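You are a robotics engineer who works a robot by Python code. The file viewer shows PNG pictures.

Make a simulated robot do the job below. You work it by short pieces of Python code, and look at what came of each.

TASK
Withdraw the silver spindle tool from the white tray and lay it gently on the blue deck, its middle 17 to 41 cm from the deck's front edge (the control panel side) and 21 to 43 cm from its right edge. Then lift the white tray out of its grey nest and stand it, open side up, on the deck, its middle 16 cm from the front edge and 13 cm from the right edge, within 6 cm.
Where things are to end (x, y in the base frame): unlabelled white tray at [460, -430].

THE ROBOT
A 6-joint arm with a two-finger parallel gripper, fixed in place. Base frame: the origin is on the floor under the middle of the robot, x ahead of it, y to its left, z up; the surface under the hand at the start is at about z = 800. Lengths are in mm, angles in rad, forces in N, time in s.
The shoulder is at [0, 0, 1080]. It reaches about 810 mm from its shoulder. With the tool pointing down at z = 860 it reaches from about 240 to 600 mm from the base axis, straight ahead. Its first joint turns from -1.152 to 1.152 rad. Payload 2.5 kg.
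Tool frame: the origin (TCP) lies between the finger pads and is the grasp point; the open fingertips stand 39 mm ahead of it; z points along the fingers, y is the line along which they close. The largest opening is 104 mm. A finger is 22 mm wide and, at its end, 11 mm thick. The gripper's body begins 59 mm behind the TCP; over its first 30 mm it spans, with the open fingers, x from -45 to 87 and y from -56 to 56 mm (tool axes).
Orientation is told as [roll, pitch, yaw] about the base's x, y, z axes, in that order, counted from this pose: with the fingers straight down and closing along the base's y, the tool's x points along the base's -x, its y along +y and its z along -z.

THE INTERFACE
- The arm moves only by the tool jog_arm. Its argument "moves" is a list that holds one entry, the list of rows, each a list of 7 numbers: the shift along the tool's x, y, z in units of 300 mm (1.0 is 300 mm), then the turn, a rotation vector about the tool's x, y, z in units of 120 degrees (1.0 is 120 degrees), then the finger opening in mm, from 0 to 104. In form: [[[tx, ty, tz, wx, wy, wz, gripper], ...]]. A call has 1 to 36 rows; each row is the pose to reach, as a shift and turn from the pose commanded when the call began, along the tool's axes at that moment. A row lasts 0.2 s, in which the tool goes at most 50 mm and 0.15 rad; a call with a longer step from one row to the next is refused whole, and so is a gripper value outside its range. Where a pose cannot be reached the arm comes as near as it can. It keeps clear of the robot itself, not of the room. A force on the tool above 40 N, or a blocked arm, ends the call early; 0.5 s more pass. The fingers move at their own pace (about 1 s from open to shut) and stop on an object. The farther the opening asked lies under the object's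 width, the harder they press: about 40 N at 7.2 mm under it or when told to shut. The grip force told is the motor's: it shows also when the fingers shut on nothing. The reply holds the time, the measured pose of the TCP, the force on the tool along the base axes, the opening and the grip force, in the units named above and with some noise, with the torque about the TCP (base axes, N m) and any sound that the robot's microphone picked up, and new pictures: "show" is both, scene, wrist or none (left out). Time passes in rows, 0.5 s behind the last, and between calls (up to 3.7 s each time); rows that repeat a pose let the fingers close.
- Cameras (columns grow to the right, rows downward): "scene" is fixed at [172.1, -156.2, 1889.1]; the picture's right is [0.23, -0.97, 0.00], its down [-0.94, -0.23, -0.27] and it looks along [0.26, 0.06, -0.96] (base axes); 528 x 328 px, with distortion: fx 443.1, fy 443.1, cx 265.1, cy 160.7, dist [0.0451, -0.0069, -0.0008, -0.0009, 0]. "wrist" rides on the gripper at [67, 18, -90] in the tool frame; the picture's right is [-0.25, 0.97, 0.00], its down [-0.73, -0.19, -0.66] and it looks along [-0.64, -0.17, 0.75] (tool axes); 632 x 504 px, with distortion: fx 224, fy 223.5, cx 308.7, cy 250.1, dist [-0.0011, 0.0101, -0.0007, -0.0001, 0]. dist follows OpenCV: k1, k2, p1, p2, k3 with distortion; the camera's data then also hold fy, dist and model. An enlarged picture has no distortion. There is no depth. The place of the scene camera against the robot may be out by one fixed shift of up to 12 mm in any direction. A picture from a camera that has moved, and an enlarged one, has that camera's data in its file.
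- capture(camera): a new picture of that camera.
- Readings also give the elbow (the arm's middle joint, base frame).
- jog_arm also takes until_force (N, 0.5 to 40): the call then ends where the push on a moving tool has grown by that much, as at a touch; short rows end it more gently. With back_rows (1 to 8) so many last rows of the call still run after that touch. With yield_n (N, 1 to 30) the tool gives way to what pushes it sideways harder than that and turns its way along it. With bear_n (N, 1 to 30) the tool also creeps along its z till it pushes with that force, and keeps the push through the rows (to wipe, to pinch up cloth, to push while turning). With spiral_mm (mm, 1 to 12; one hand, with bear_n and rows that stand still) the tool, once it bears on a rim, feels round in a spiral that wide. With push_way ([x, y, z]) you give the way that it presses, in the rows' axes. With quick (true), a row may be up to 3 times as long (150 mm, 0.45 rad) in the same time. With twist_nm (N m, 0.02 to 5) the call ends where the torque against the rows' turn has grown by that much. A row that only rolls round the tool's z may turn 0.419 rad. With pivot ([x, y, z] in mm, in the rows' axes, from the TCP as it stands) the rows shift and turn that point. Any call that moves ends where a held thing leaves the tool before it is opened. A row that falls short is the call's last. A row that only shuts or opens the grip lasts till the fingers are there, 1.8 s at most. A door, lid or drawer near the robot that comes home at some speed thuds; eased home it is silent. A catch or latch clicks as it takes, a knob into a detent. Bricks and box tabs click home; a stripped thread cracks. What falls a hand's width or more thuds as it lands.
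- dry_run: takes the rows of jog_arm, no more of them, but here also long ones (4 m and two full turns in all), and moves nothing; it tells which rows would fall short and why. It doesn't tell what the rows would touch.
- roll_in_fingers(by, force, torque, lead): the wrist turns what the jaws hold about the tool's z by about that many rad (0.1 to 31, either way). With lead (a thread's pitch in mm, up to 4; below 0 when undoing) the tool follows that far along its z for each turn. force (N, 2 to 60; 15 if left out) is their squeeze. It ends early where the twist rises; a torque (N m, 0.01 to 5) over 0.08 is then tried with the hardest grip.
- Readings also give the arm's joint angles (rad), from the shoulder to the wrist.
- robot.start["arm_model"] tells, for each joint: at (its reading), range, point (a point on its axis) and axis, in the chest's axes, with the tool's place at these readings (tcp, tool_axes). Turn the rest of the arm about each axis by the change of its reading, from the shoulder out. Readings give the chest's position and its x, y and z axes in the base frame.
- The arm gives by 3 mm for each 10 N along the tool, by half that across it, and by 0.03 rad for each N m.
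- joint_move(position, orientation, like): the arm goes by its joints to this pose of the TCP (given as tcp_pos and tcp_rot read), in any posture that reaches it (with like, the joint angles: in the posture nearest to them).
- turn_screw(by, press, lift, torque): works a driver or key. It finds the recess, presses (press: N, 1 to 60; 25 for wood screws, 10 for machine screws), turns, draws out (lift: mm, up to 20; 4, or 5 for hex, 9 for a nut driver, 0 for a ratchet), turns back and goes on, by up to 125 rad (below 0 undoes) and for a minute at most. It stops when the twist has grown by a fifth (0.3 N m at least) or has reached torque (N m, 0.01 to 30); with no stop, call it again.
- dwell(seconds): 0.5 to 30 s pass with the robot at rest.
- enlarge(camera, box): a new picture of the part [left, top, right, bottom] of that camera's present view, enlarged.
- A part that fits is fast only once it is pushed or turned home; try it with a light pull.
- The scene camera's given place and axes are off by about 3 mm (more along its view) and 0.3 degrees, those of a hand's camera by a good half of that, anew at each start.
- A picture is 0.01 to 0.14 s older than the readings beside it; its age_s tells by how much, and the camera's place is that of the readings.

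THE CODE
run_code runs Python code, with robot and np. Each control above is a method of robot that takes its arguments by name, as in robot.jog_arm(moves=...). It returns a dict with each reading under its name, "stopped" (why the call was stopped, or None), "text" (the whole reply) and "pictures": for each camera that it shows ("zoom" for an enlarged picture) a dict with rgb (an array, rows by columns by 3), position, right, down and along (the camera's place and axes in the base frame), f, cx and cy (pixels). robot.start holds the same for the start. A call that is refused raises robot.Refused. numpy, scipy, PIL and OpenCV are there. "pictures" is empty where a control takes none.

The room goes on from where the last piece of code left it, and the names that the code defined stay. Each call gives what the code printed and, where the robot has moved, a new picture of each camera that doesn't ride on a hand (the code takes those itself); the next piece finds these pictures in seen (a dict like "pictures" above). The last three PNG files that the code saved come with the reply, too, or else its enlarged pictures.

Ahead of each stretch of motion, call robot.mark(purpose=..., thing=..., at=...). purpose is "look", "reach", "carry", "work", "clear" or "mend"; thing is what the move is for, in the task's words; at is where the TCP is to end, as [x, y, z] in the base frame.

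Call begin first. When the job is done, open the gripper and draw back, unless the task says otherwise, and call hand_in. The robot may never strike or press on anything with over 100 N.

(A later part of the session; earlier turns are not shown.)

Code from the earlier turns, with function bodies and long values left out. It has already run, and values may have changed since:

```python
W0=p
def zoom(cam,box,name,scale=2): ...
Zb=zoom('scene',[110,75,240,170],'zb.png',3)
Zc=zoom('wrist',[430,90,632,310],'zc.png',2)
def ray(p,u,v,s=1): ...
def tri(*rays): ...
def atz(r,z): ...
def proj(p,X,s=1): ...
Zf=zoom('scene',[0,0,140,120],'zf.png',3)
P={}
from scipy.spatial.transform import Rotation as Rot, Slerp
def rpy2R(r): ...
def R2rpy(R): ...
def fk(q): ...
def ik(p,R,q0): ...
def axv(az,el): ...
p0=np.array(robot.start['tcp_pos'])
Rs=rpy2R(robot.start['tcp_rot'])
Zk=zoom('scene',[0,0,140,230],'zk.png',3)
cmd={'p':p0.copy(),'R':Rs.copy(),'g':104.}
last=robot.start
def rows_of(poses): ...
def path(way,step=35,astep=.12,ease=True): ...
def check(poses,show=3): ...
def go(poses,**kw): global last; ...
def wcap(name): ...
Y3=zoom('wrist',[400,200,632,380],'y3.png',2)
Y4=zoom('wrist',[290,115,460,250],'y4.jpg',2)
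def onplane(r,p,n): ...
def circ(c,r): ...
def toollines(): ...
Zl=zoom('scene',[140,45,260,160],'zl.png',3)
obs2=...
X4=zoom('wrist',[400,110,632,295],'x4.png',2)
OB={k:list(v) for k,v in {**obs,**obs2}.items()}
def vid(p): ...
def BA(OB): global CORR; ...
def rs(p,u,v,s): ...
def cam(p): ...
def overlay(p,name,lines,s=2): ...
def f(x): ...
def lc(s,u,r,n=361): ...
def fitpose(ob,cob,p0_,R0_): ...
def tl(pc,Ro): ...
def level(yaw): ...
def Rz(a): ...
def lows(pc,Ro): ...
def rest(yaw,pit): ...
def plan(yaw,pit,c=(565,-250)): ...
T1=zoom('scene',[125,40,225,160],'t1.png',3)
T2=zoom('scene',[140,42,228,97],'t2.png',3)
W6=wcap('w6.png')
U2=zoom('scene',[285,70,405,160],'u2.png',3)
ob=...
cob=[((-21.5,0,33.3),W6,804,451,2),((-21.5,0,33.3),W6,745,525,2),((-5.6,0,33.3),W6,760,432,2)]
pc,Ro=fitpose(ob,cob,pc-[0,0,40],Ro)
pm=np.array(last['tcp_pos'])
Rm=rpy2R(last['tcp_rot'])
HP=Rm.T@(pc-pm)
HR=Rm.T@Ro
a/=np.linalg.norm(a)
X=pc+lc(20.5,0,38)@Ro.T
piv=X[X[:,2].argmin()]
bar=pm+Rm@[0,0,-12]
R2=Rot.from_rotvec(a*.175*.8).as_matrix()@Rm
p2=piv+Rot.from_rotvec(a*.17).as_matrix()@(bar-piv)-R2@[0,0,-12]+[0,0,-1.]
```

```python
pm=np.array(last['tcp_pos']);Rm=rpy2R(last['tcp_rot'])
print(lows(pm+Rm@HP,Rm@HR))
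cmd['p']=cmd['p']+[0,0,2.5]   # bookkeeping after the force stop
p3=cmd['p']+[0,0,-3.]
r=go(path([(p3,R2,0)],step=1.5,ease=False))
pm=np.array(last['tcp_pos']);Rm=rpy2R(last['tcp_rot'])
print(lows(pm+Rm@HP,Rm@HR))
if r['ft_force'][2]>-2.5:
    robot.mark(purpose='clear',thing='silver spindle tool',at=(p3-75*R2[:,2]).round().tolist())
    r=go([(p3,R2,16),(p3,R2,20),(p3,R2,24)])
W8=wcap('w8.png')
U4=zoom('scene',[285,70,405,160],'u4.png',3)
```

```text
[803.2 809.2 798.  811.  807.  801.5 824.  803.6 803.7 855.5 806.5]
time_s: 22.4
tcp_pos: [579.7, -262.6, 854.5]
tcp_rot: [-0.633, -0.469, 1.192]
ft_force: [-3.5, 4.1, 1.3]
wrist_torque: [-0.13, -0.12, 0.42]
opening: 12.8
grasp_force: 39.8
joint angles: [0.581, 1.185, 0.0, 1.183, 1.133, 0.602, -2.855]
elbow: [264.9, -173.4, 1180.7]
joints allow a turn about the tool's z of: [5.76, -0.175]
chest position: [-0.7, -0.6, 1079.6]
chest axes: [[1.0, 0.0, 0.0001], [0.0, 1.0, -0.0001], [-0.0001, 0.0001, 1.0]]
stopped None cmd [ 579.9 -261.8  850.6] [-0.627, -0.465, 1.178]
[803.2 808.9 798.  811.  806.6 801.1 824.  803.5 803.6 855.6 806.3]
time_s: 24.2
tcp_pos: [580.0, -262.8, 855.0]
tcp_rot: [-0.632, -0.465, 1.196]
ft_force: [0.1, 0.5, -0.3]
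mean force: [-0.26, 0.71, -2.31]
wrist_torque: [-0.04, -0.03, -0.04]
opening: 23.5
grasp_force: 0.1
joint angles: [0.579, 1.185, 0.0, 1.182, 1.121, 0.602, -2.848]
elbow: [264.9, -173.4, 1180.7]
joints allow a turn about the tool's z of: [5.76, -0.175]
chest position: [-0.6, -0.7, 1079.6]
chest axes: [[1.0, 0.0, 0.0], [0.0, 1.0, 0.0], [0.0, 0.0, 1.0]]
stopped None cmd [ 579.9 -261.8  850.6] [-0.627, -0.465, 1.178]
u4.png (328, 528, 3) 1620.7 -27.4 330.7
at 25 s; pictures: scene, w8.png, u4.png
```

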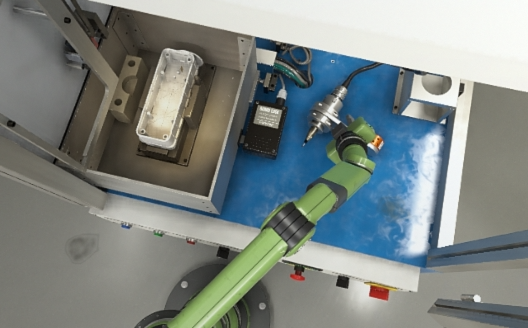

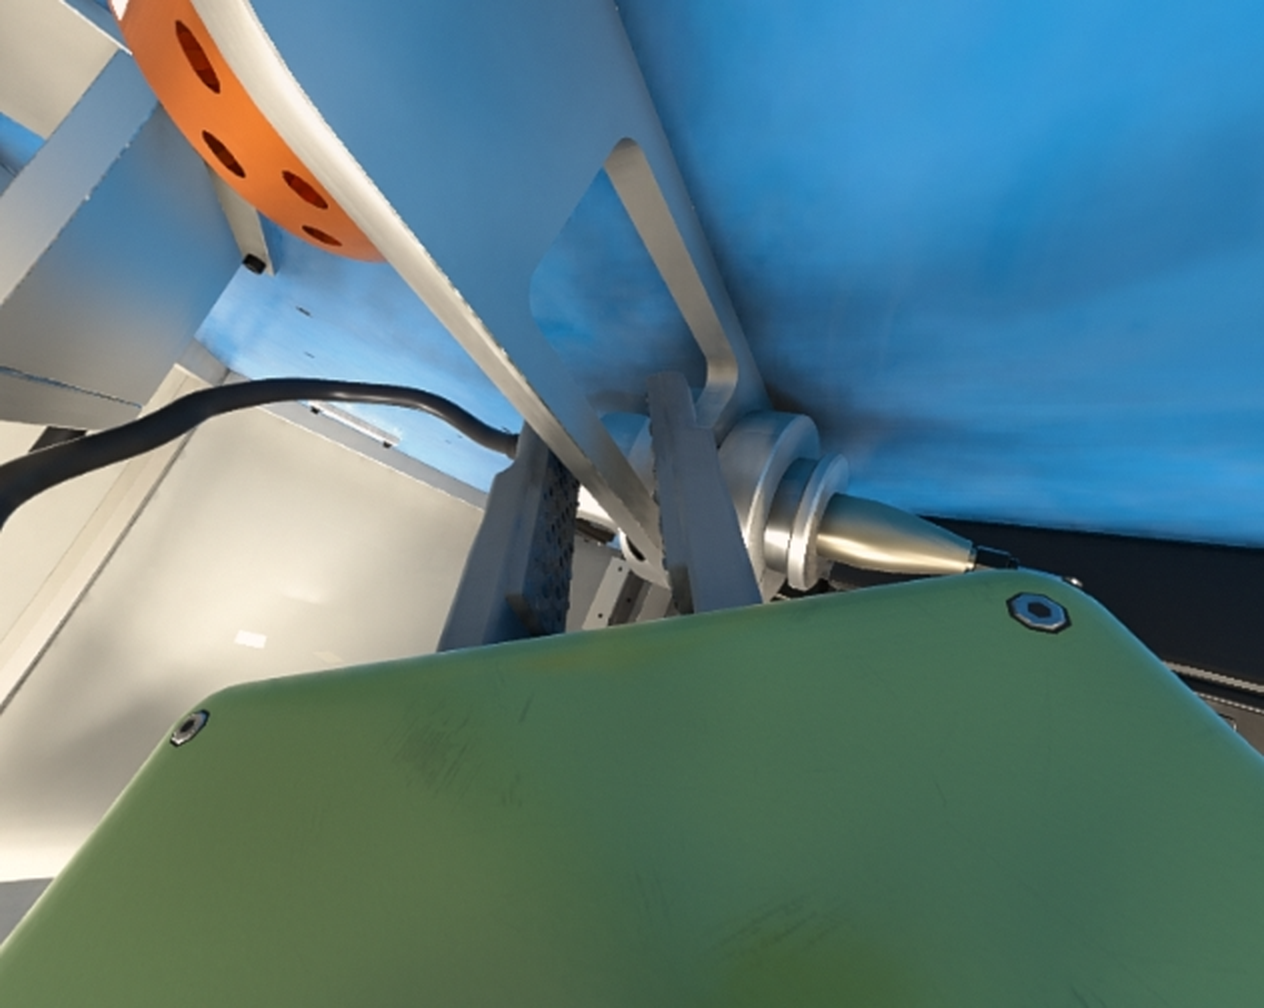

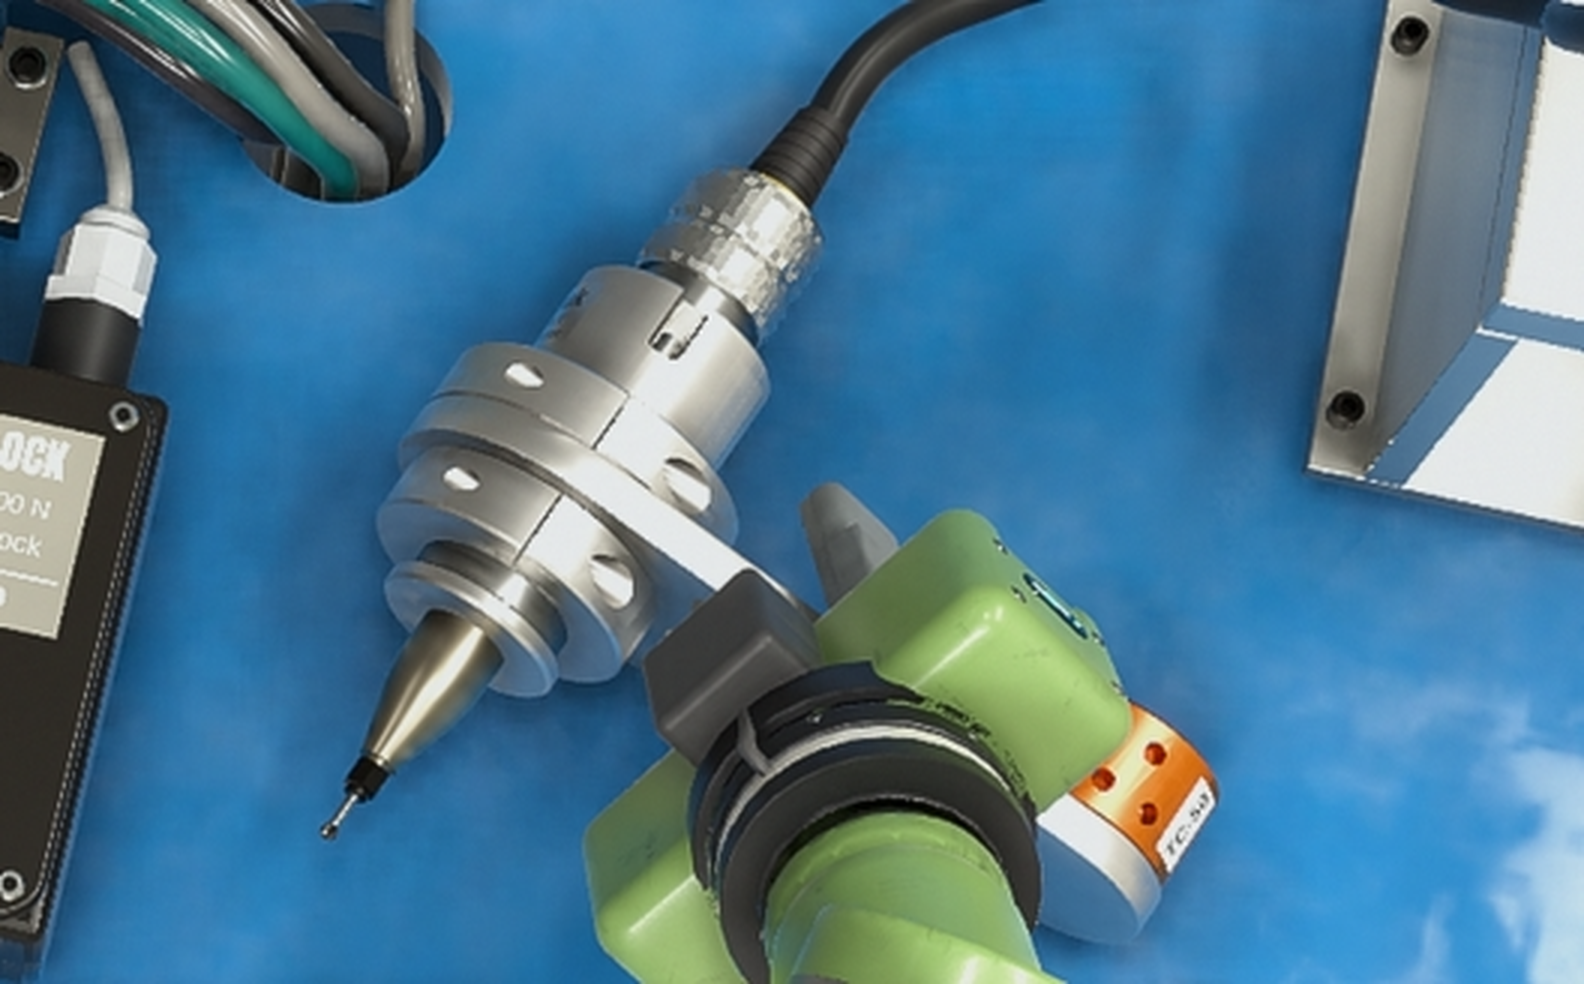

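```python
ob=[('o1',U4,1147,813,3),('o2',U4,1103,779,3),('o4',U4,1154,753,3),('tip',U4,329,831,3),('slit1front',U4,526,545,3),('slit1back',U4,561,493,3),('slit2front',U4,594,446,3),('slit2back',U4,628,398,3),('winA',W8,627,138,2),('o1',W8,198,56,2),('o4',W8,224,154,2),('o2',W8,305,190,2),('tip',W8,1074,583,2)]
pc,Ro=fitpose(ob,[],pc,Ro)
print(pc,np.round(Ro.T,3).tolist(),lows(pc,Ro),'middle',pc+Ro@[12,52,0])
pm=np.array(last['tcp_pos']);Rm=rpy2R(last['tcp_rot'])
HP=Rm.T@(pc-pm);HR=Rm.T@Ro
print('lower bar in hand',[HP+HR@[a,u,z] for a in(-5.6,5.6) for u,z in((47,25),(75,22))])
print('upper bar in hand',[HP+HR@[0,u,z] for u,z in((50,-30),(70,-28),(90,-26))])
print('--tray')
for n,uv,z in [('bFL',(524,749),938.7),('bFR',(711,792),938.7),('bBL',(731,121),938.7),('bBR',(909,159),938.7),('rimF',(590,808),944.5),('rimB',(830,86),944.5),('rimL',(578,420),944.5),('rimR',(858,470),944.5),('disc',(1020,185),905)]:
    print(n,atz(rs(T1,*uv,3),z))
for n,uv in [('Lblock FL',(495,548)),('Lblock BL',(605,212)),('Rblock FR',(922,630)),('Rblock BR',(998,372)),('Rblock FL',(866,620))]:
    print(n,[atz(rs(T1,*uv,3),z) for z in(875,900,913,925)])
print('Rblock',*tri(rs(Zb,945,430,3),rs(Zc,607,440,2),rs(Y4,610,430,2),rs(X4,608,132,2)))
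print('nest top',*tri(*[rs(*o) for o in obs2['nesttopFR']]))
FC,e=tri(rs(Zk,398,737,3),rs(Y3,945,490,2));print('frame',FC,e)
for pic,uv in [(Zf,(1030,648)),(Zf,(930,720)),(Zf,(565,0)),(Zf,(360,0)),(Zf,(840,984)),(Zf,(600,165)),(Zk,(0,465)),(Zk,(0,530)),(Zk,(75,528))]:
    print(uv,onplane(rs(pic,*uv,3),FC,np.array([0,1,0])))
for uv in [(160,473),(968,555),(1070,800)]: print('Y3',uv,onplane(rs(Y3,*uv,2),FC,np.array([0,1,0])))
for uv in [(1072,545),(240,672),(875,355),(375,470)]:
    X=onplane(rs(W0,*uv,2),p0+11*Rs[:,0],Rs[:,0]);print(uv,Rs.T@(X-p0))
```

```text
[ 0.1  0.7 -0.1  0.2  0.8 -0.1  0.3  0.5  0.   0.6  0.7  0.2 -0.7  1.1
 -0.3  0.4  0.4  0.1  0.1  0.5  0.   1.2 -0.   0.5  0.7 -1.4  0.3 -0.7
 -1.2 -0.4 -0.3 -1.3  0.2 -0.5 -1.1 -0.6 -1.5  0.3  0. ]
[ 599.7 -204.4  841.2] [[0.931, -0.361, 0.058], [-0.352, -0.928, -0.123], [0.098, 0.094, -0.991]] [802.9 798.9 804.4 806.7 799.6 801.2 816.6 819.1 828.4 833.9 840.4] middle [ 592.5 -257.   835.4]
lower bar in hand [array([ 4. , 33.8, 34.8]), array([29.4, 26.4, 25.1]), array([ 3.7, 24.4, 41. ]), array([29. , 17.1, 31.2])]
upper bar in hand [array([-11.7,   0.4,  -6.5]), array([  7.8,  -2.7, -10.2]), array([ 27.3,  -5.9, -13.8])]
--tray
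bFL [431.3 186.6 938.7]
bFR [431.3 133.2 938.7]
bBL [627.1 186.5 938.7]
bBR [627.4 133.4 938.7]
rimF [417.7 162.  944.5]
rimB [641.6 160.  944.5]
rimL [525.8 199.2 944.5]
rimR [529.4 119.  944.5]
disc [642.9 109.5 905. ]
Lblock FL [array([506.6, 237.2, 875. ]), array([498.4, 227.4, 900. ]), array([494.1, 222.4, 913. ]), array([490.2, 217.7, 925. ])]
Lblock BL [array([619.1, 238.1, 875. ]), array([608.1, 228.3, 900. ]), array([602.5, 223.2, 913. ]), array([597.2, 218.5, 925. ])]
Rblock FR [array([511. , 106.9, 875. ]), array([502.7, 100.4, 900. ]), array([498.4,  97. , 913. ]), array([494.4,  93.8, 925. ])]
Rblock BR [array([595.8, 107.5, 875. ]), array([585.4, 100.9, 900. ]), array([580.1,  97.5, 913. ]), array([575.1,  94.3, 925. ])]
Rblock FL [array([510.2, 123.9, 875. ]), array([501.9, 116.9, 900. ]), array([497.6, 113.3, 913. ]), array([493.7, 109.9, 925. ])]
Rblock [496.1  98.3 917.3] [1.2 1.5 1.1 0.8]
nest top [404.6 116.4 872. ] [0.1 0.5 0.6]
frame [ 298.6  233.9 1030.3] [0.9 0.9]
(1030, 648) [ 503.6  233.9 1032.8]
(930, 720) [ 465.4  233.9 1070.8]
(565, 0) [ 504.   233.9 1301.6]
(360, 0) [ 468.2  233.9 1351.3]
(840, 984) [ 396.8  233.9 1068.3]
(600, 165) [ 487.4  233.9 1273.4]
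(0, 465) [ 306.1  233.9 1346.8]
(0, 530) [ 289.   233.9 1335.5]
(75, 528) [ 301.9  233.9 1302.9]
Y3 (160, 473) [ 435.4  233.9 1029.4]
Y3 (968, 555) [ 298.3  233.9 1044.7]
Y3 (1070, 800) [ 298.   233.9 1092.5]
(1072, 545) [ 11.   62.3 -50.2]
(240, 672) [ 11.  -63.9 -50.2]
(875, 355) [11. 63.  8.]
(375, 470) [ 11.  -64.6   7.8]
at 25 s; pictures: none, as the robot has not moved
```

```python
cmd.update(p=np.array([579.9,-262.6,854.7]),R=rpy2R([-0.632,-0.466,1.194]),g=24.)
o,d=rs(Zl,330,380,3);print('wrist left extent',np.linalg.norm(np.cross(np.array([375,4,1368])-o,d)))
Rt=rpy2R([0,-.26,0]);print(Rt[:,2])
GT=np.array([530.5,159.7,925])-39*Rt[:,2];print(GT)
Rc=cmd['R'];out=cmd['p']-68*Rc[:,2]
ps_out=path([(out,Rc,24)],step=16)
check(ps_out)
save=dict(cmd);cmd.update(p=out)
sl=Slerp([0,1],Rot.from_matrix([Rc,Rt]))
pre=GT+[-12,-4,85]
ps_reach=path([(np.array([500,-225,1000.]),sl(.22).as_matrix(),50),(np.array([485,-90,1095.]),sl(.6).as_matrix(),100),(np.array([495,70,1098.]),sl(.95).as_matrix(),100),(pre,Rt,100)],step=38,astep=.12)
cmd.update(save)
check(ps_out+ps_reach+[(GT,Rt,100)],1)
q,e=ik(GT,Rt,np.array([-.3,1,0,1,-.5,1,0]))
for p in [GT+[0,0,55],[490,120,1120],[470,-80,1120],[455,-300,1050],[451,-420,950],[451,-430,888]]:
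    q,e=ik(np.array(p),Rt,q);print(p,np.round(q,2).tolist(),round(e,1),fk(q)[2][[3,5]].round().tolist())
```

```text
wrist left extent 37.0955156426142
[ 0.3  0.  -1. ]
[520.5 159.7 962.7]
0 [ 576. -263.  859.] [0.59, 1.16, 0.0, 1.21, 1.14, 0.6, -2.87] 0.0 wrist [ 433. -288. 1009.]
3 [ 546. -269.  890.] [0.63, 1.04, 0.0, 1.37, 1.17, 0.62, -2.96] 0.0 wrist [ 404. -293. 1041.]
5 [ 533. -271.  904.] [0.65, 0.99, 0.0, 1.43, 1.17, 0.64, -2.98] 0.0 wrist [ 391. -296. 1054.]
every row is in reach
0 [ 576. -263.  859.] [0.59, 1.16, 0.0, 1.21, 1.14, 0.6, -2.87] 0.0 wrist [ 433. -288. 1009.]
1 [ 567. -265.  868.] [0.6, 1.13, 0.0, 1.26, 1.15, 0.61, -2.9] 0.0 wrist [ 425. -290. 1018.]
2 [ 557. -267.  879.] [0.61, 1.08, 0.0, 1.32, 1.16, 0.62, -2.93] 0.0 wrist [ 414. -292. 1029.]
3 [ 546. -269.  890.] [0.63, 1.04, 0.0, 1.37, 1.17, 0.62, -2.96] 0.0 wrist [ 404. -293. 1041.]
4 [ 538. -270.  899.] [0.64, 1.01, 0.0, 1.41, 1.17, 0.63, -2.97] 0.0 wrist [ 395. -295. 1050.]
5 [ 533. -271.  904.] [0.65, 0.99, 0.0, 1.43, 1.17, 0.64, -2.98] 0.0 wrist [ 391. -296. 1054.]
6 [ 528. -267.  917.] [0.64, 0.94, 0.0, 1.47, 1.15, 0.62, -2.92] 0.0 wrist [ 387. -290. 1069.]
7 [ 518. -257.  944.] [0.63, 0.85, 0.0, 1.54, 1.09, 0.59, -2.78] 0.0 wrist [ 380. -276. 1099.]
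8 [ 506. -241.  976.] [0.6, 0.73, 0.0, 1.62, 0.97, 0.56, -2.55] 0.0 wrist [ 374. -255. 1136.]
9 [ 499. -220. 1007.] [0.55, 0.63, 0.0, 1.66, 0.79, 0.54, -2.23] 0.0 wrist [ 372. -229. 1172.]
10 [ 494. -195. 1035.] [0.49, 0.54, 0.0, 1.69, 0.57, 0.55, -1.89] 0.0 wrist [ 374. -200. 1205.]
11 [ 490. -167. 1060.] [0.42, 0.47, 0.0, 1.69, 0.35, 0.59, -1.56] 0.0 wrist [ 377. -169. 1235.]
12 [ 487. -135. 1081.] [0.34, 0.41, 0.0, 1.68, 0.15, 0.66, -1.25] 0.0 wrist [ 381. -135. 1261.]
13 [ 485. -100. 1094.] [0.25, 0.38, 0.0, 1.66, -0.02, 0.73, -0.98] 0.0 wrist [ 388.  -98. 1278.]
14 [ 486.  -62. 1096.] [0.15, 0.38, 0.0, 1.64, -0.14, 0.81, -0.73] 0.0 wrist [ 398.  -59. 1285.]
15 [ 487.  -24. 1097.] [0.05, 0.39, 0.0, 1.59, -0.24, 0.9, -0.52] 0.0 wrist [ 410.  -21. 1290.]
16 [ 490.   13. 1098.] [-0.04, 0.43, 0.0, 1.52, -0.3, 1.0, -0.35] 0.0 wrist [ 422.   16. 1295.]
17 [ 493.   51. 1098.] [-0.12, 0.46, 0.0, 1.45, -0.35, 1.09, -0.22] 0.0 wrist [ 432.   53. 1297.]
18 [ 497.   89. 1095.] [-0.2, 0.51, 0.0, 1.39, -0.38, 1.15, -0.11] 0.0 wrist [ 440.   89. 1295.]
19 [ 502.  121. 1077.] [-0.27, 0.57, 0.0, 1.35, -0.39, 1.14, -0.02] 0.0 wrist [ 447.  122. 1278.]
20 [ 506.  144. 1058.] [-0.31, 0.62, 0.0, 1.33, -0.4, 1.11, 0.05] 0.0 wrist [ 453.  144. 1259.]
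21 [ 508.  156. 1048.] [-0.33, 0.65, 0.0, 1.31, -0.4, 1.1, 0.08] 0.0 wrist [ 455.  156. 1249.]
22 [520. 160. 963.] [-0.33, 0.79, 0.0, 1.37, -0.35, 0.86, 0.19] 0.0 wrist [ 467.  160. 1164.]
every row is in reach
[ 520.5  159.7 1017.7] [-0.33, 0.72, 0.0, 1.3, -0.38, 1.03, 0.11] 0.0 [[225.0, 77.0, 1310.0], [467.0, 160.0, 1219.0]]
[490, 120, 1120] [-0.27, 0.5, 0.0, 1.29, -0.44, 1.29, -0.06] 0.0 [[177.0, 49.0, 1356.0], [436.0, 120.0, 1322.0]]
[470, -80, 1120] [0.19, 0.41, 0.0, 1.44, -0.28, 1.21, -0.55] 0.0 [[154.0, -30.0, 1371.0], [416.0, -80.0, 1322.0]]
[455, -300, 1050] [0.64, 0.71, 0.0, 1.18, -0.16, 1.23, -1.05] 0.0 [[189.0, -142.0, 1312.0], [401.0, -300.0, 1251.0]]
[451, -420, 950] [0.81, 1.13, 0.0, 0.7, -0.17, 1.34, -1.26] 0.0 [[213.0, -225.0, 1195.0], [397.0, -420.0, 1151.0]]
[451, -430, 888] [0.82, 1.26, 0.0, 0.66, -0.12, 1.24, -1.26] 0.0 [[219.0, -237.0, 1156.0], [397.0, -430.0, 1089.0]]
at 25 s; pictures: scene
```

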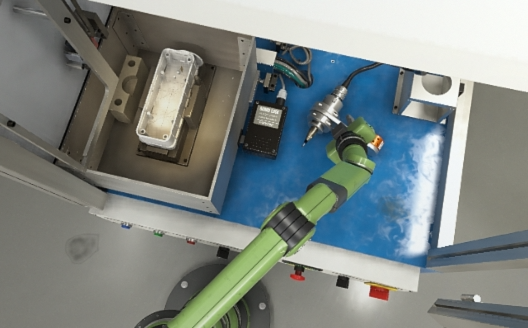

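```python
robot.mark(purpose='clear',thing='silver spindle tool',at=out.round().tolist())
r=go(ps_out)
if not r['stopped'] and np.linalg.norm(r['ft_force'])<2:
    robot.mark(purpose='reach',thing='white tray',at=GT.round().tolist())
    r=go(ps_reach)
W9=wcap('w9.png')
rim=[[418,119.5,944.5],[641.5,119.5,944.5],[641.5,199.5,944.5],[418,199.5,944.5],[418,119.5,944.5]]
def fing(p,R,o): return [([p+R@[x,s*y,39] for x,y in((-11,o/2),(11,o/2),(11,o/2+11),(-11,o/2+11),(-11,o/2))],'blue') for s in(1,-1)]
overlay(W9,'w9.png',[(rim,'red')]+fing(GT,Rt,100))
U5=zoom('scene',[285,70,405,160],'u5.png',3)
```

```text
time_s: 26.4
tcp_pos: [533.8, -269.1, 898.7]
tcp_rot: [-0.627, -0.47, 1.174]
ft_force: [0.4, -0.9, 0.1]
wrist_torque: [-0.01, 0.01, -0.02]
opening: 23.5
grasp_force: 0.0
joint angles: [0.644, 0.998, 0.0, 1.433, 1.199, 0.623, -2.986]
elbow: [236.2, -175.9, 1236.6]
joints allow a turn about the tool's z of: [5.934, 0.0]
chest position: [-0.6, -0.7, 1079.6]
chest axes: [[1.0, 0.0, 0.0], [0.0, 1.0, 0.0], [0.0, 0.0, 1.0]]
stopped None cmd [ 533.5 -270.7  903.7] [-0.632, -0.466, 1.194]
time_s: 30.1
tcp_pos: [515.9, 156.1, 1043.0]
tcp_rot: [0.0, -0.259, -0.017]
ft_force: [1.4, 0.1, -0.6]
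wrist_torque: [-0.03, 0.0, 0.01]
opening: 99.6
grasp_force: 0.0
joint angles: [-0.33, 0.675, 0.0, 1.279, -0.408, 1.108, 0.098]
elbow: [212.5, 73.8, 1321.6]
joints allow a turn about the tool's z of: [2.793, -2.967]
chest position: [-0.6, -0.7, 1079.6]
chest axes: [[1.0, 0.0, 0.0], [0.0, 1.0, 0.0], [0.0, 0.0, 1.0]]
stopped None cmd [ 508.5  155.7 1047.7] [0.0, -0.26, -0.0]
u5.png (328, 528, 3) 1620.7 -27.4 330.7
at 30 s; pictures: scene, w9.png, u5.png
```

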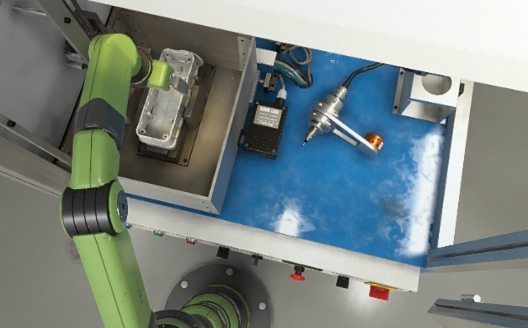

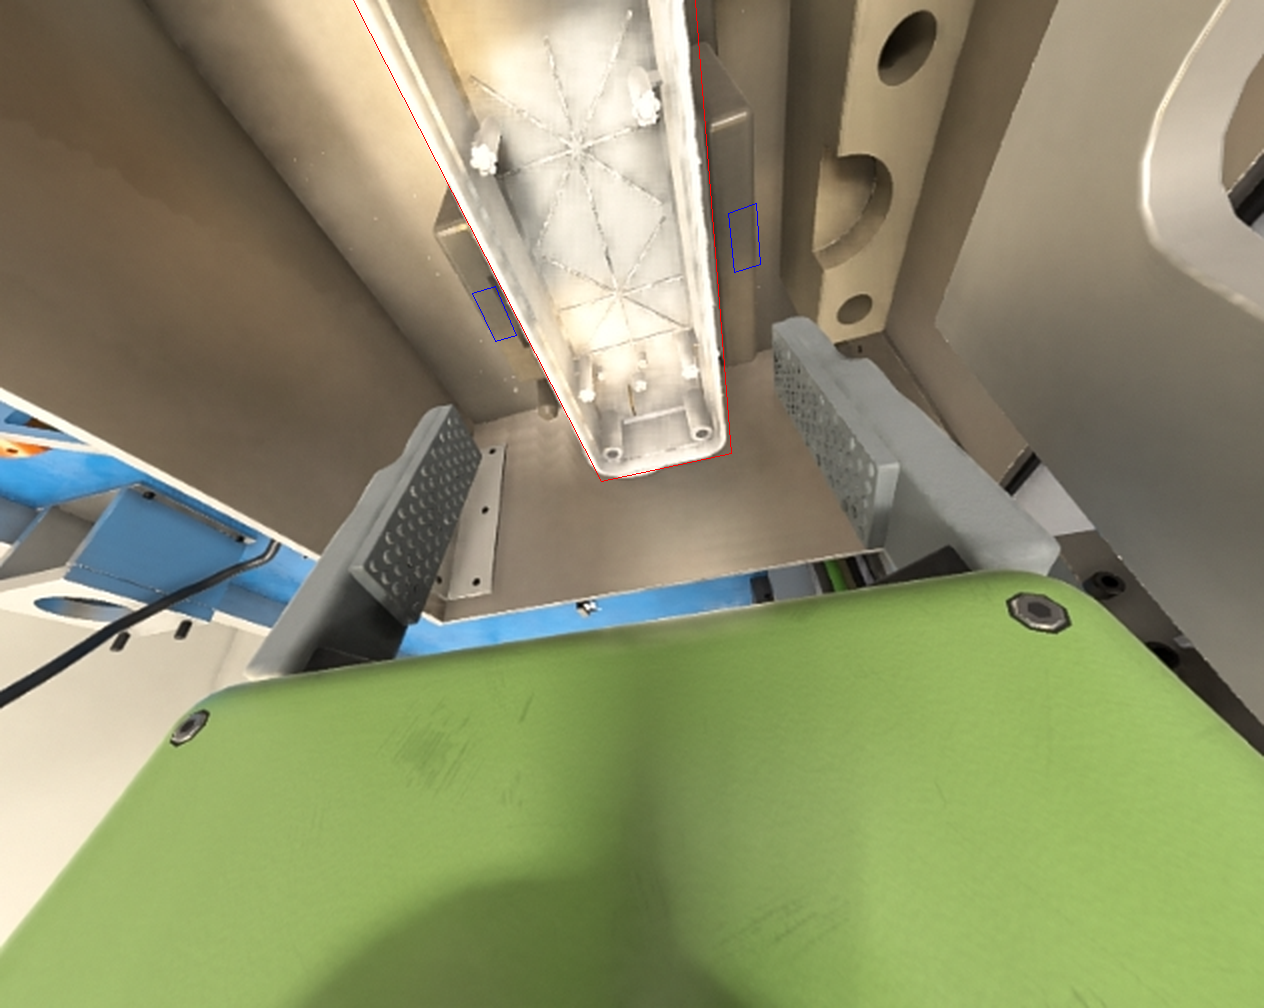

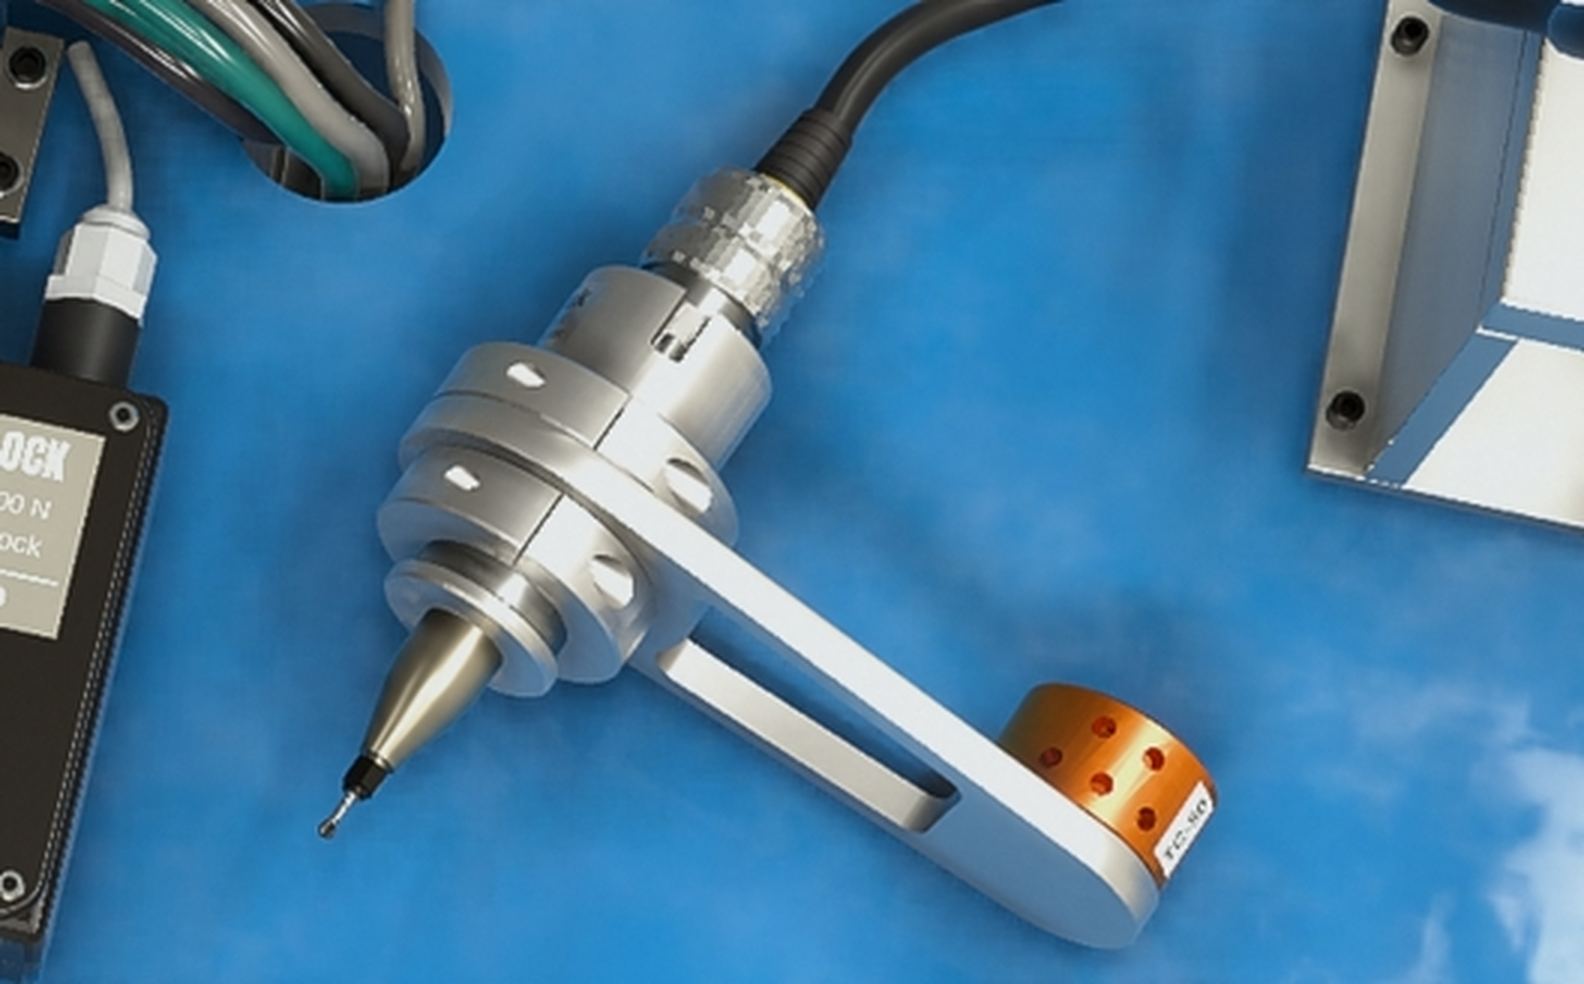

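```python
cmd.update(p=np.array(last['tcp_pos']),R=rpy2R(last['tcp_rot']),g=100.)
N1=zoom('wrist',[290,10,420,200],'n1.png',2)
N2=zoom('wrist',[190,80,310,220],'n2.png',2)
for k,uv in dict(star1=(576,148),star=(618,293),postR=(587,395),pin=(547,410),blockhole=(907,47),blockhole2=(854,309)).items():
    print(k,proj(W9,P[k],2),uv)
print('L',*tri(rs(T1,495,548,3),rs(W9,750,113,2)))
print('L back',*tri(rs(T1,605,212,3),rs(W9,754,360,2)))
print('R',*tri(rs(T1,922,630,3),rs(W9,436,232,2),rs(X4,608,132,2)))
print('frame corner',*tri(rs(T1,334,322,3),rs(W9,935,322,2)))
```

```text
n1.png (504, 632, 3) 603.3 191.3 639.2
n2.png (504, 632, 3) 809.2 527.8 613.1
star1 [579.4 152.9] (576, 148)
star [621.7 297.9] (618, 293)
postR [591.  396.7] (587, 395)
pin [551.6 418.3] (547, 410)
blockhole [910.2  51.5] (907, 47)
blockhole2 [857.7 310.7] (854, 309)
L [490.8 218.4 923. ] [0.1 0.1]
L back [599.2 219.8 919.3] [0.9 0.9]
R [495.6  96.6 918.7] [1.5 1.  1.1]
frame corner [ 508.1  237.8 1023.8] [0.5 0.5]
at 30 s; pictures: n1.png, n2.png
```

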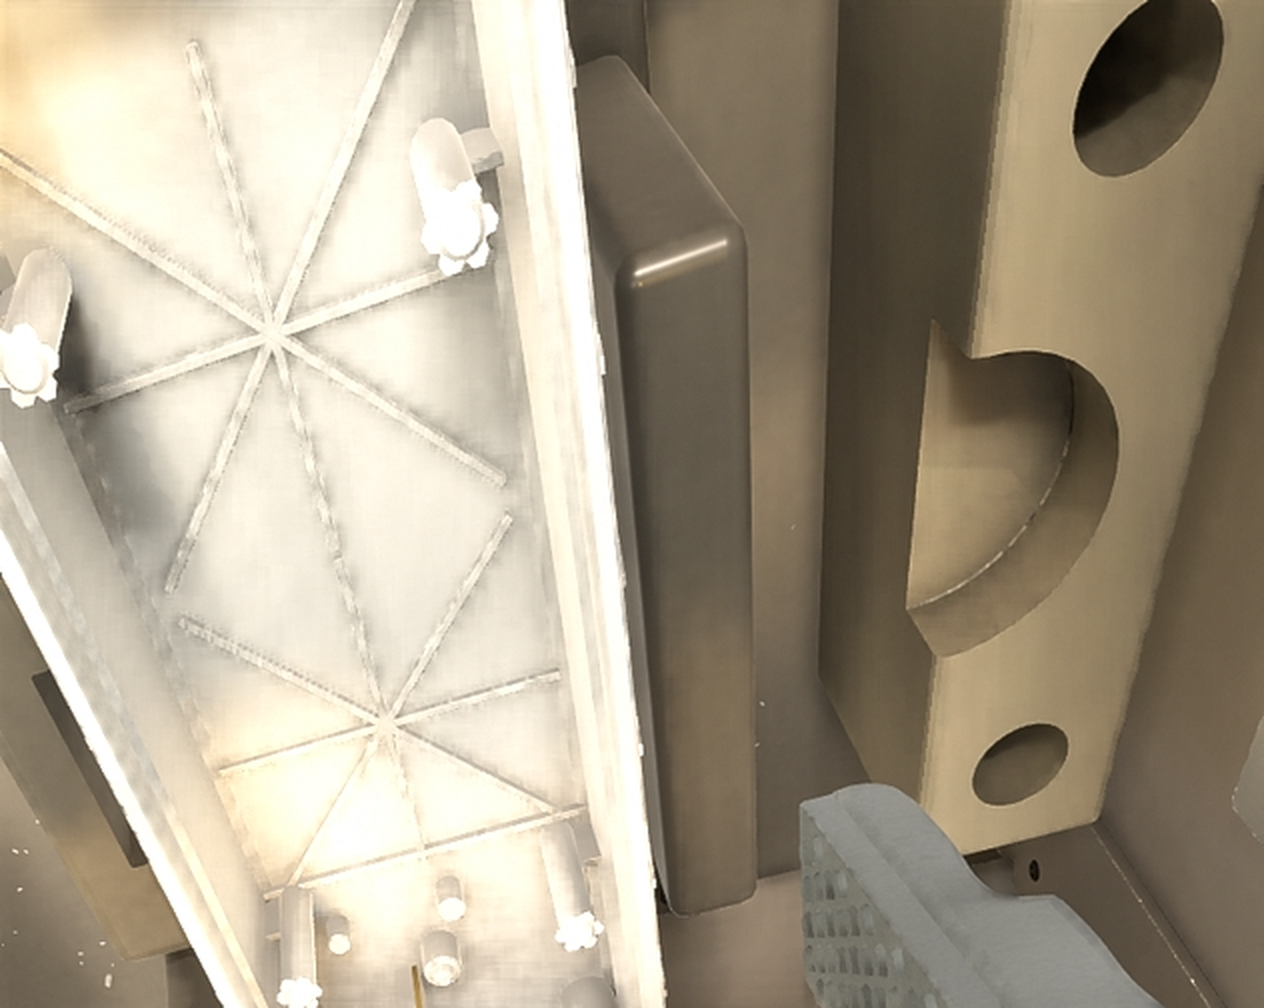

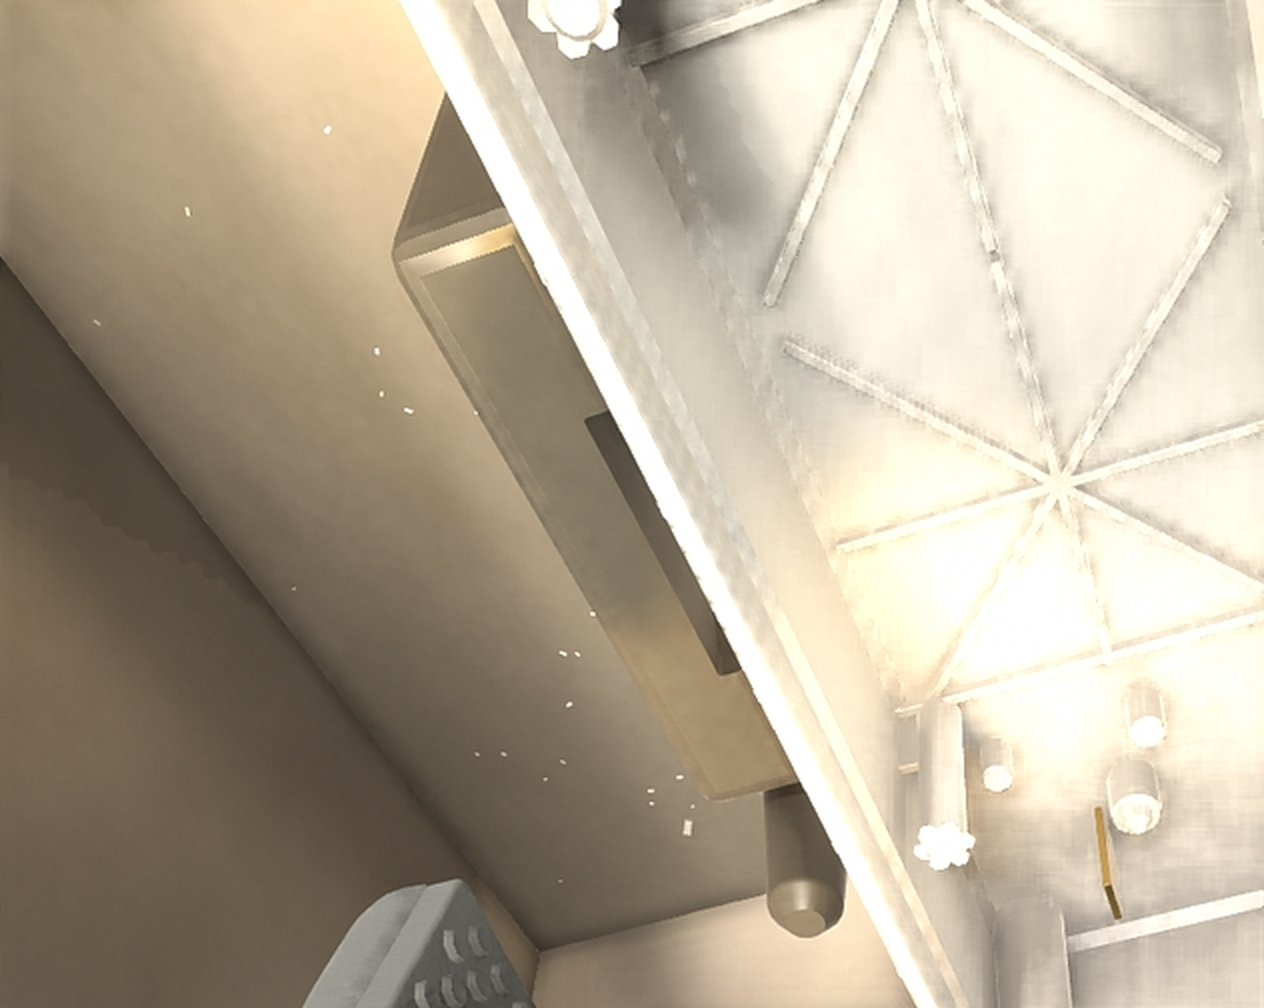

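```python
for k,o in dict(star1=(N1,272,335,2),star=(N1,386,722,2),postR=(N2,944,846,2),pin=(N2,808,922,2),blockhole=(W9,907,47,2),blockhole2=(N1,1020,764,2)).items(): OB[k].append(o)
OB['notchF']=[(N2,585,419,2),(X4,375,218,2)]
OB['notchB']=[(N2,720,674,2),(X4,76,203,2),(T2,938,898,3)]
OB['postL']=[(N1,578,932,2),(T2,402,539,3)]
OB['postFL']=[(N1,459,230,2),(X4,496,770,2),(T1,575,600,3)]
OB['bBL']=[(W9,702,433,2),(T2,498,230,3)]
OB['bBR']=[(W9,613,454,2),(T2,887,314,3)]
BA(OB)
for k in('notchF','notchB','postL','postR','postFL','bBL','bBR','bossL','bossR','rib3top','star','star1'):print(k,P[k])
print('L',*tri(rs(Zb,415,328,3),rs(N1,738,238,2)),*tri(rs(T2,224,430,3),rs(N1,751,897,2)))
print('frame corner',*tri(rs(T1,334,322,3),rs(W9,935,322,2)))
```

```text
rms 0.36742084218556004
mount [1.  0.5 0.1] [1.2 2.2 0.2]
(np.float64(172.1), np.float64(-156.2), np.float64(1889.1)) [ 5.  -2.  -4.9] [-0.   3.4 -1.1]
(np.float64(237.1), np.float64(-167.3), np.float64(1303.2)) [ 0.  -0.  -0.1] [-0.  -0.4  0.5]
(np.float64(391.6), np.float64(-60.2), np.float64(1246.1)) [-0.2 -0.2 -0. ] [0.6 0.7 0.4]
(np.float64(427.1), np.float64(176.9), np.float64(1112.1)) [0.1 0.1 0.1] [-0.5 -0.5  0.2]
(np.float64(533.7), np.float64(27.7), np.float64(1118.7)) [0.1 0.2 0. ] [-1.8  0.2 -1.8]
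notchF [516.8 108.8 920.7]
notchB [554.9 108.8 920.2]
postL [580.8 185.7 937.7]
postR [579.  132.8 937.7]
postFL [476.4 185.8 938.2]
bBL [626.5 186.5 938. ]
bBR [626.5 133.1 938.4]
bossL [430.8 186.1 938.5]
bossR [431.  132.8 938.8]
rib3top [491.9 120.3 944. ]
star [548.8 159.9 908.3]
star1 [488.6 159.4 908.8]
L [492.9 221.2 917.4] [0.2 0.2] [598.6 220.5 919.7] [0.3 0.3]
frame corner [ 506.2  236.7 1027. ] [0. 0.]
at 30 s; pictures: none, as the robot has not moved
```

```python
GT=np.array([530.5,159.6,928])-39*Rt[:,2]
robot.mark(purpose='reach',thing='white tray',at=GT.round().tolist())
r=go(path([(GT,Rt,100)],step=18))
if not r['stopped'] and np.linalg.norm(r['ft_force'])<3:
    r=go([(GT,Rt,74)])
W10=wcap('w10.png')
```

```text
time_s: 31.6
tcp_pos: [520.2, 160.3, 966.4]
tcp_rot: [0.001, -0.259, 0.0]
ft_force: [-0.3, 0.8, -0.4]
wrist_torque: [-0.06, 0.0, 0.02]
opening: 99.6
grasp_force: 0.0
joint angles: [-0.328, 0.787, 0.0, 1.365, -0.349, 0.871, 0.176]
elbow: [239.0, 82.2, 1294.0]
joints allow a turn about the tool's z of: [2.793, -3.142]
chest position: [-0.6, -0.7, 1079.6]
chest axes: [[1.0, 0.0, 0.0], [0.0, 1.0, 0.0], [0.0, 0.0, 1.0]]
stopped None cmd [520.5 159.6 965.7] [-0.0, -0.26, 0.0]
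time_s: 32.8
tcp_pos: [519.9, 160.2, 966.2]
tcp_rot: [0.006, -0.267, -0.002]
ft_force: [-0.5, 0.9, 0.2]
mean force: [-0.22, -0.01, 0.17]
wrist_torque: [0.07, -0.03, 0.06]
opening: 82.2
grasp_force: 39.4
joint angles: [-0.328, 0.782, 0.0, 1.379, -0.344, 0.85, 0.187]
elbow: [239.3, 80.5, 1293.1]
joints allow a turn about the tool's z of: [2.793, -3.142]
chest position: [-0.6, -0.7, 1079.6]
chest axes: [[1.0, 0.0, 0.0], [0.0, 1.0, 0.0], [0.0, 0.0, 1.0]]
stopped None cmd [520.5 159.6 965.7] [0.0, -0.26, 0.0]
at 33 s; pictures: scene, w10.png
```

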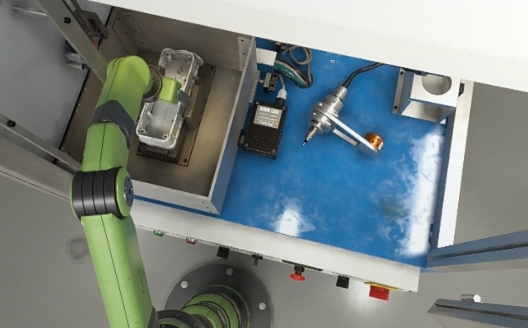

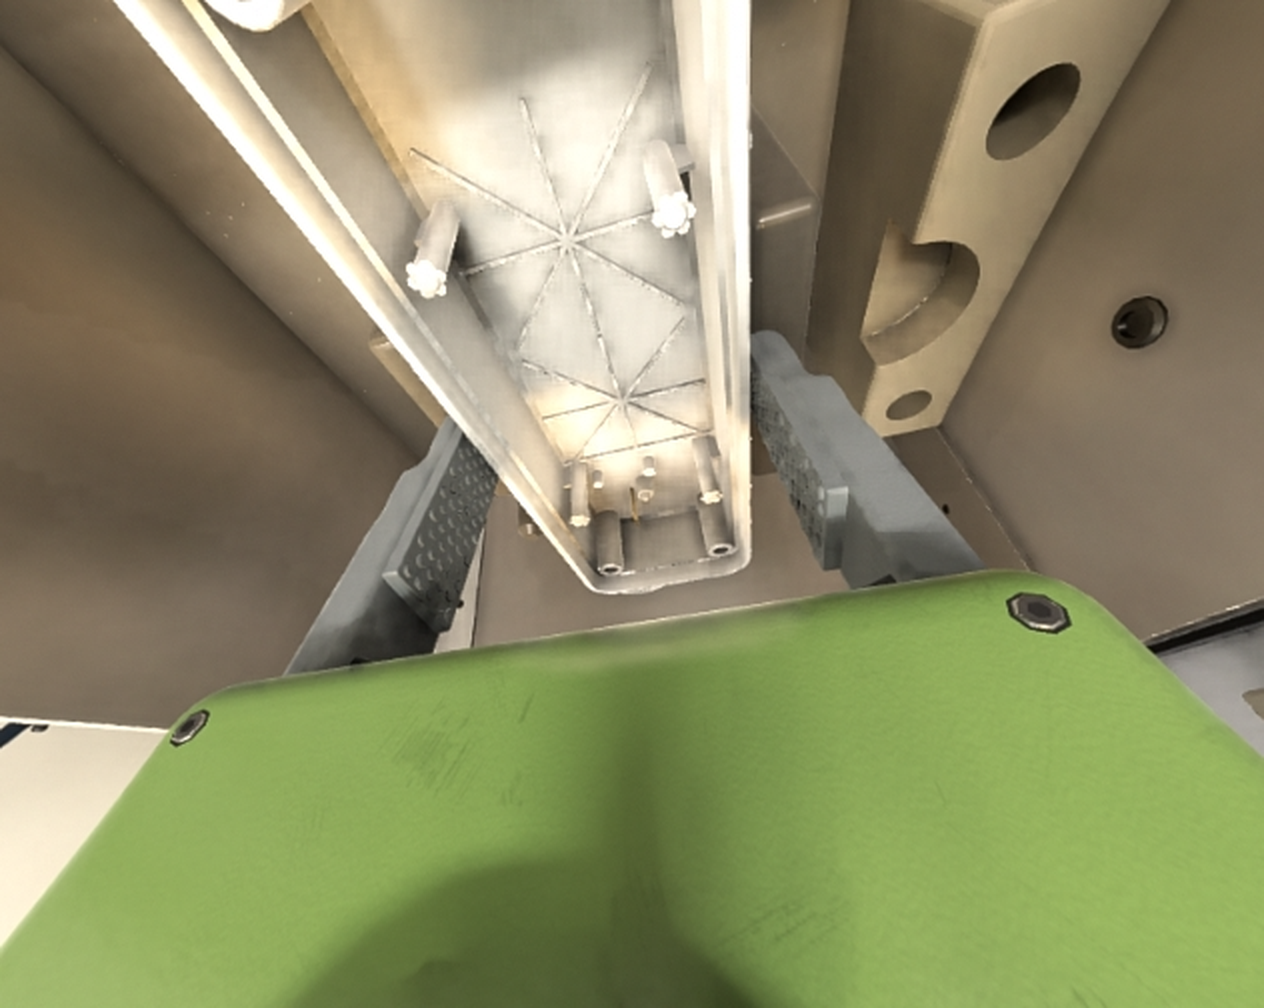

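```python
pT=np.array(last['tcp_pos']);RT=rpy2R(last['tcp_rot'])
robot.mark(purpose='carry',thing='white tray',at=[449,-430,893])
r=go(path([(GT+[0,0,68],Rt,74)],step=5,ease=False),until_force=15)
W11=wcap('w11.png')
```

```text
time_s: 36.0
tcp_pos: [518.9, 159.1, 1034.2]
tcp_rot: [0.002, -0.261, -0.001]
ft_force: [-0.6, 0.0, -2.0]
wrist_torque: [-0.01, 0.04, 0.02]
opening: 82.2
grasp_force: 39.2
joint angles: [-0.328, 0.695, 0.0, 1.279, -0.391, 1.079, 0.089]
elbow: [222.2, 75.2, 1316.3]
joints allow a turn about the tool's z of: [2.793, -2.967]
chest position: [-0.6, -0.7, 1079.6]
chest axes: [[1.0, 0.0, 0.0], [0.0, 1.0, 0.0], [0.0, 0.0, 1.0]]
stopped None cmd [ 520.5  159.6 1033.7] [0.0, -0.26, 0.0]
at 36 s; pictures: scene, w11.png
```

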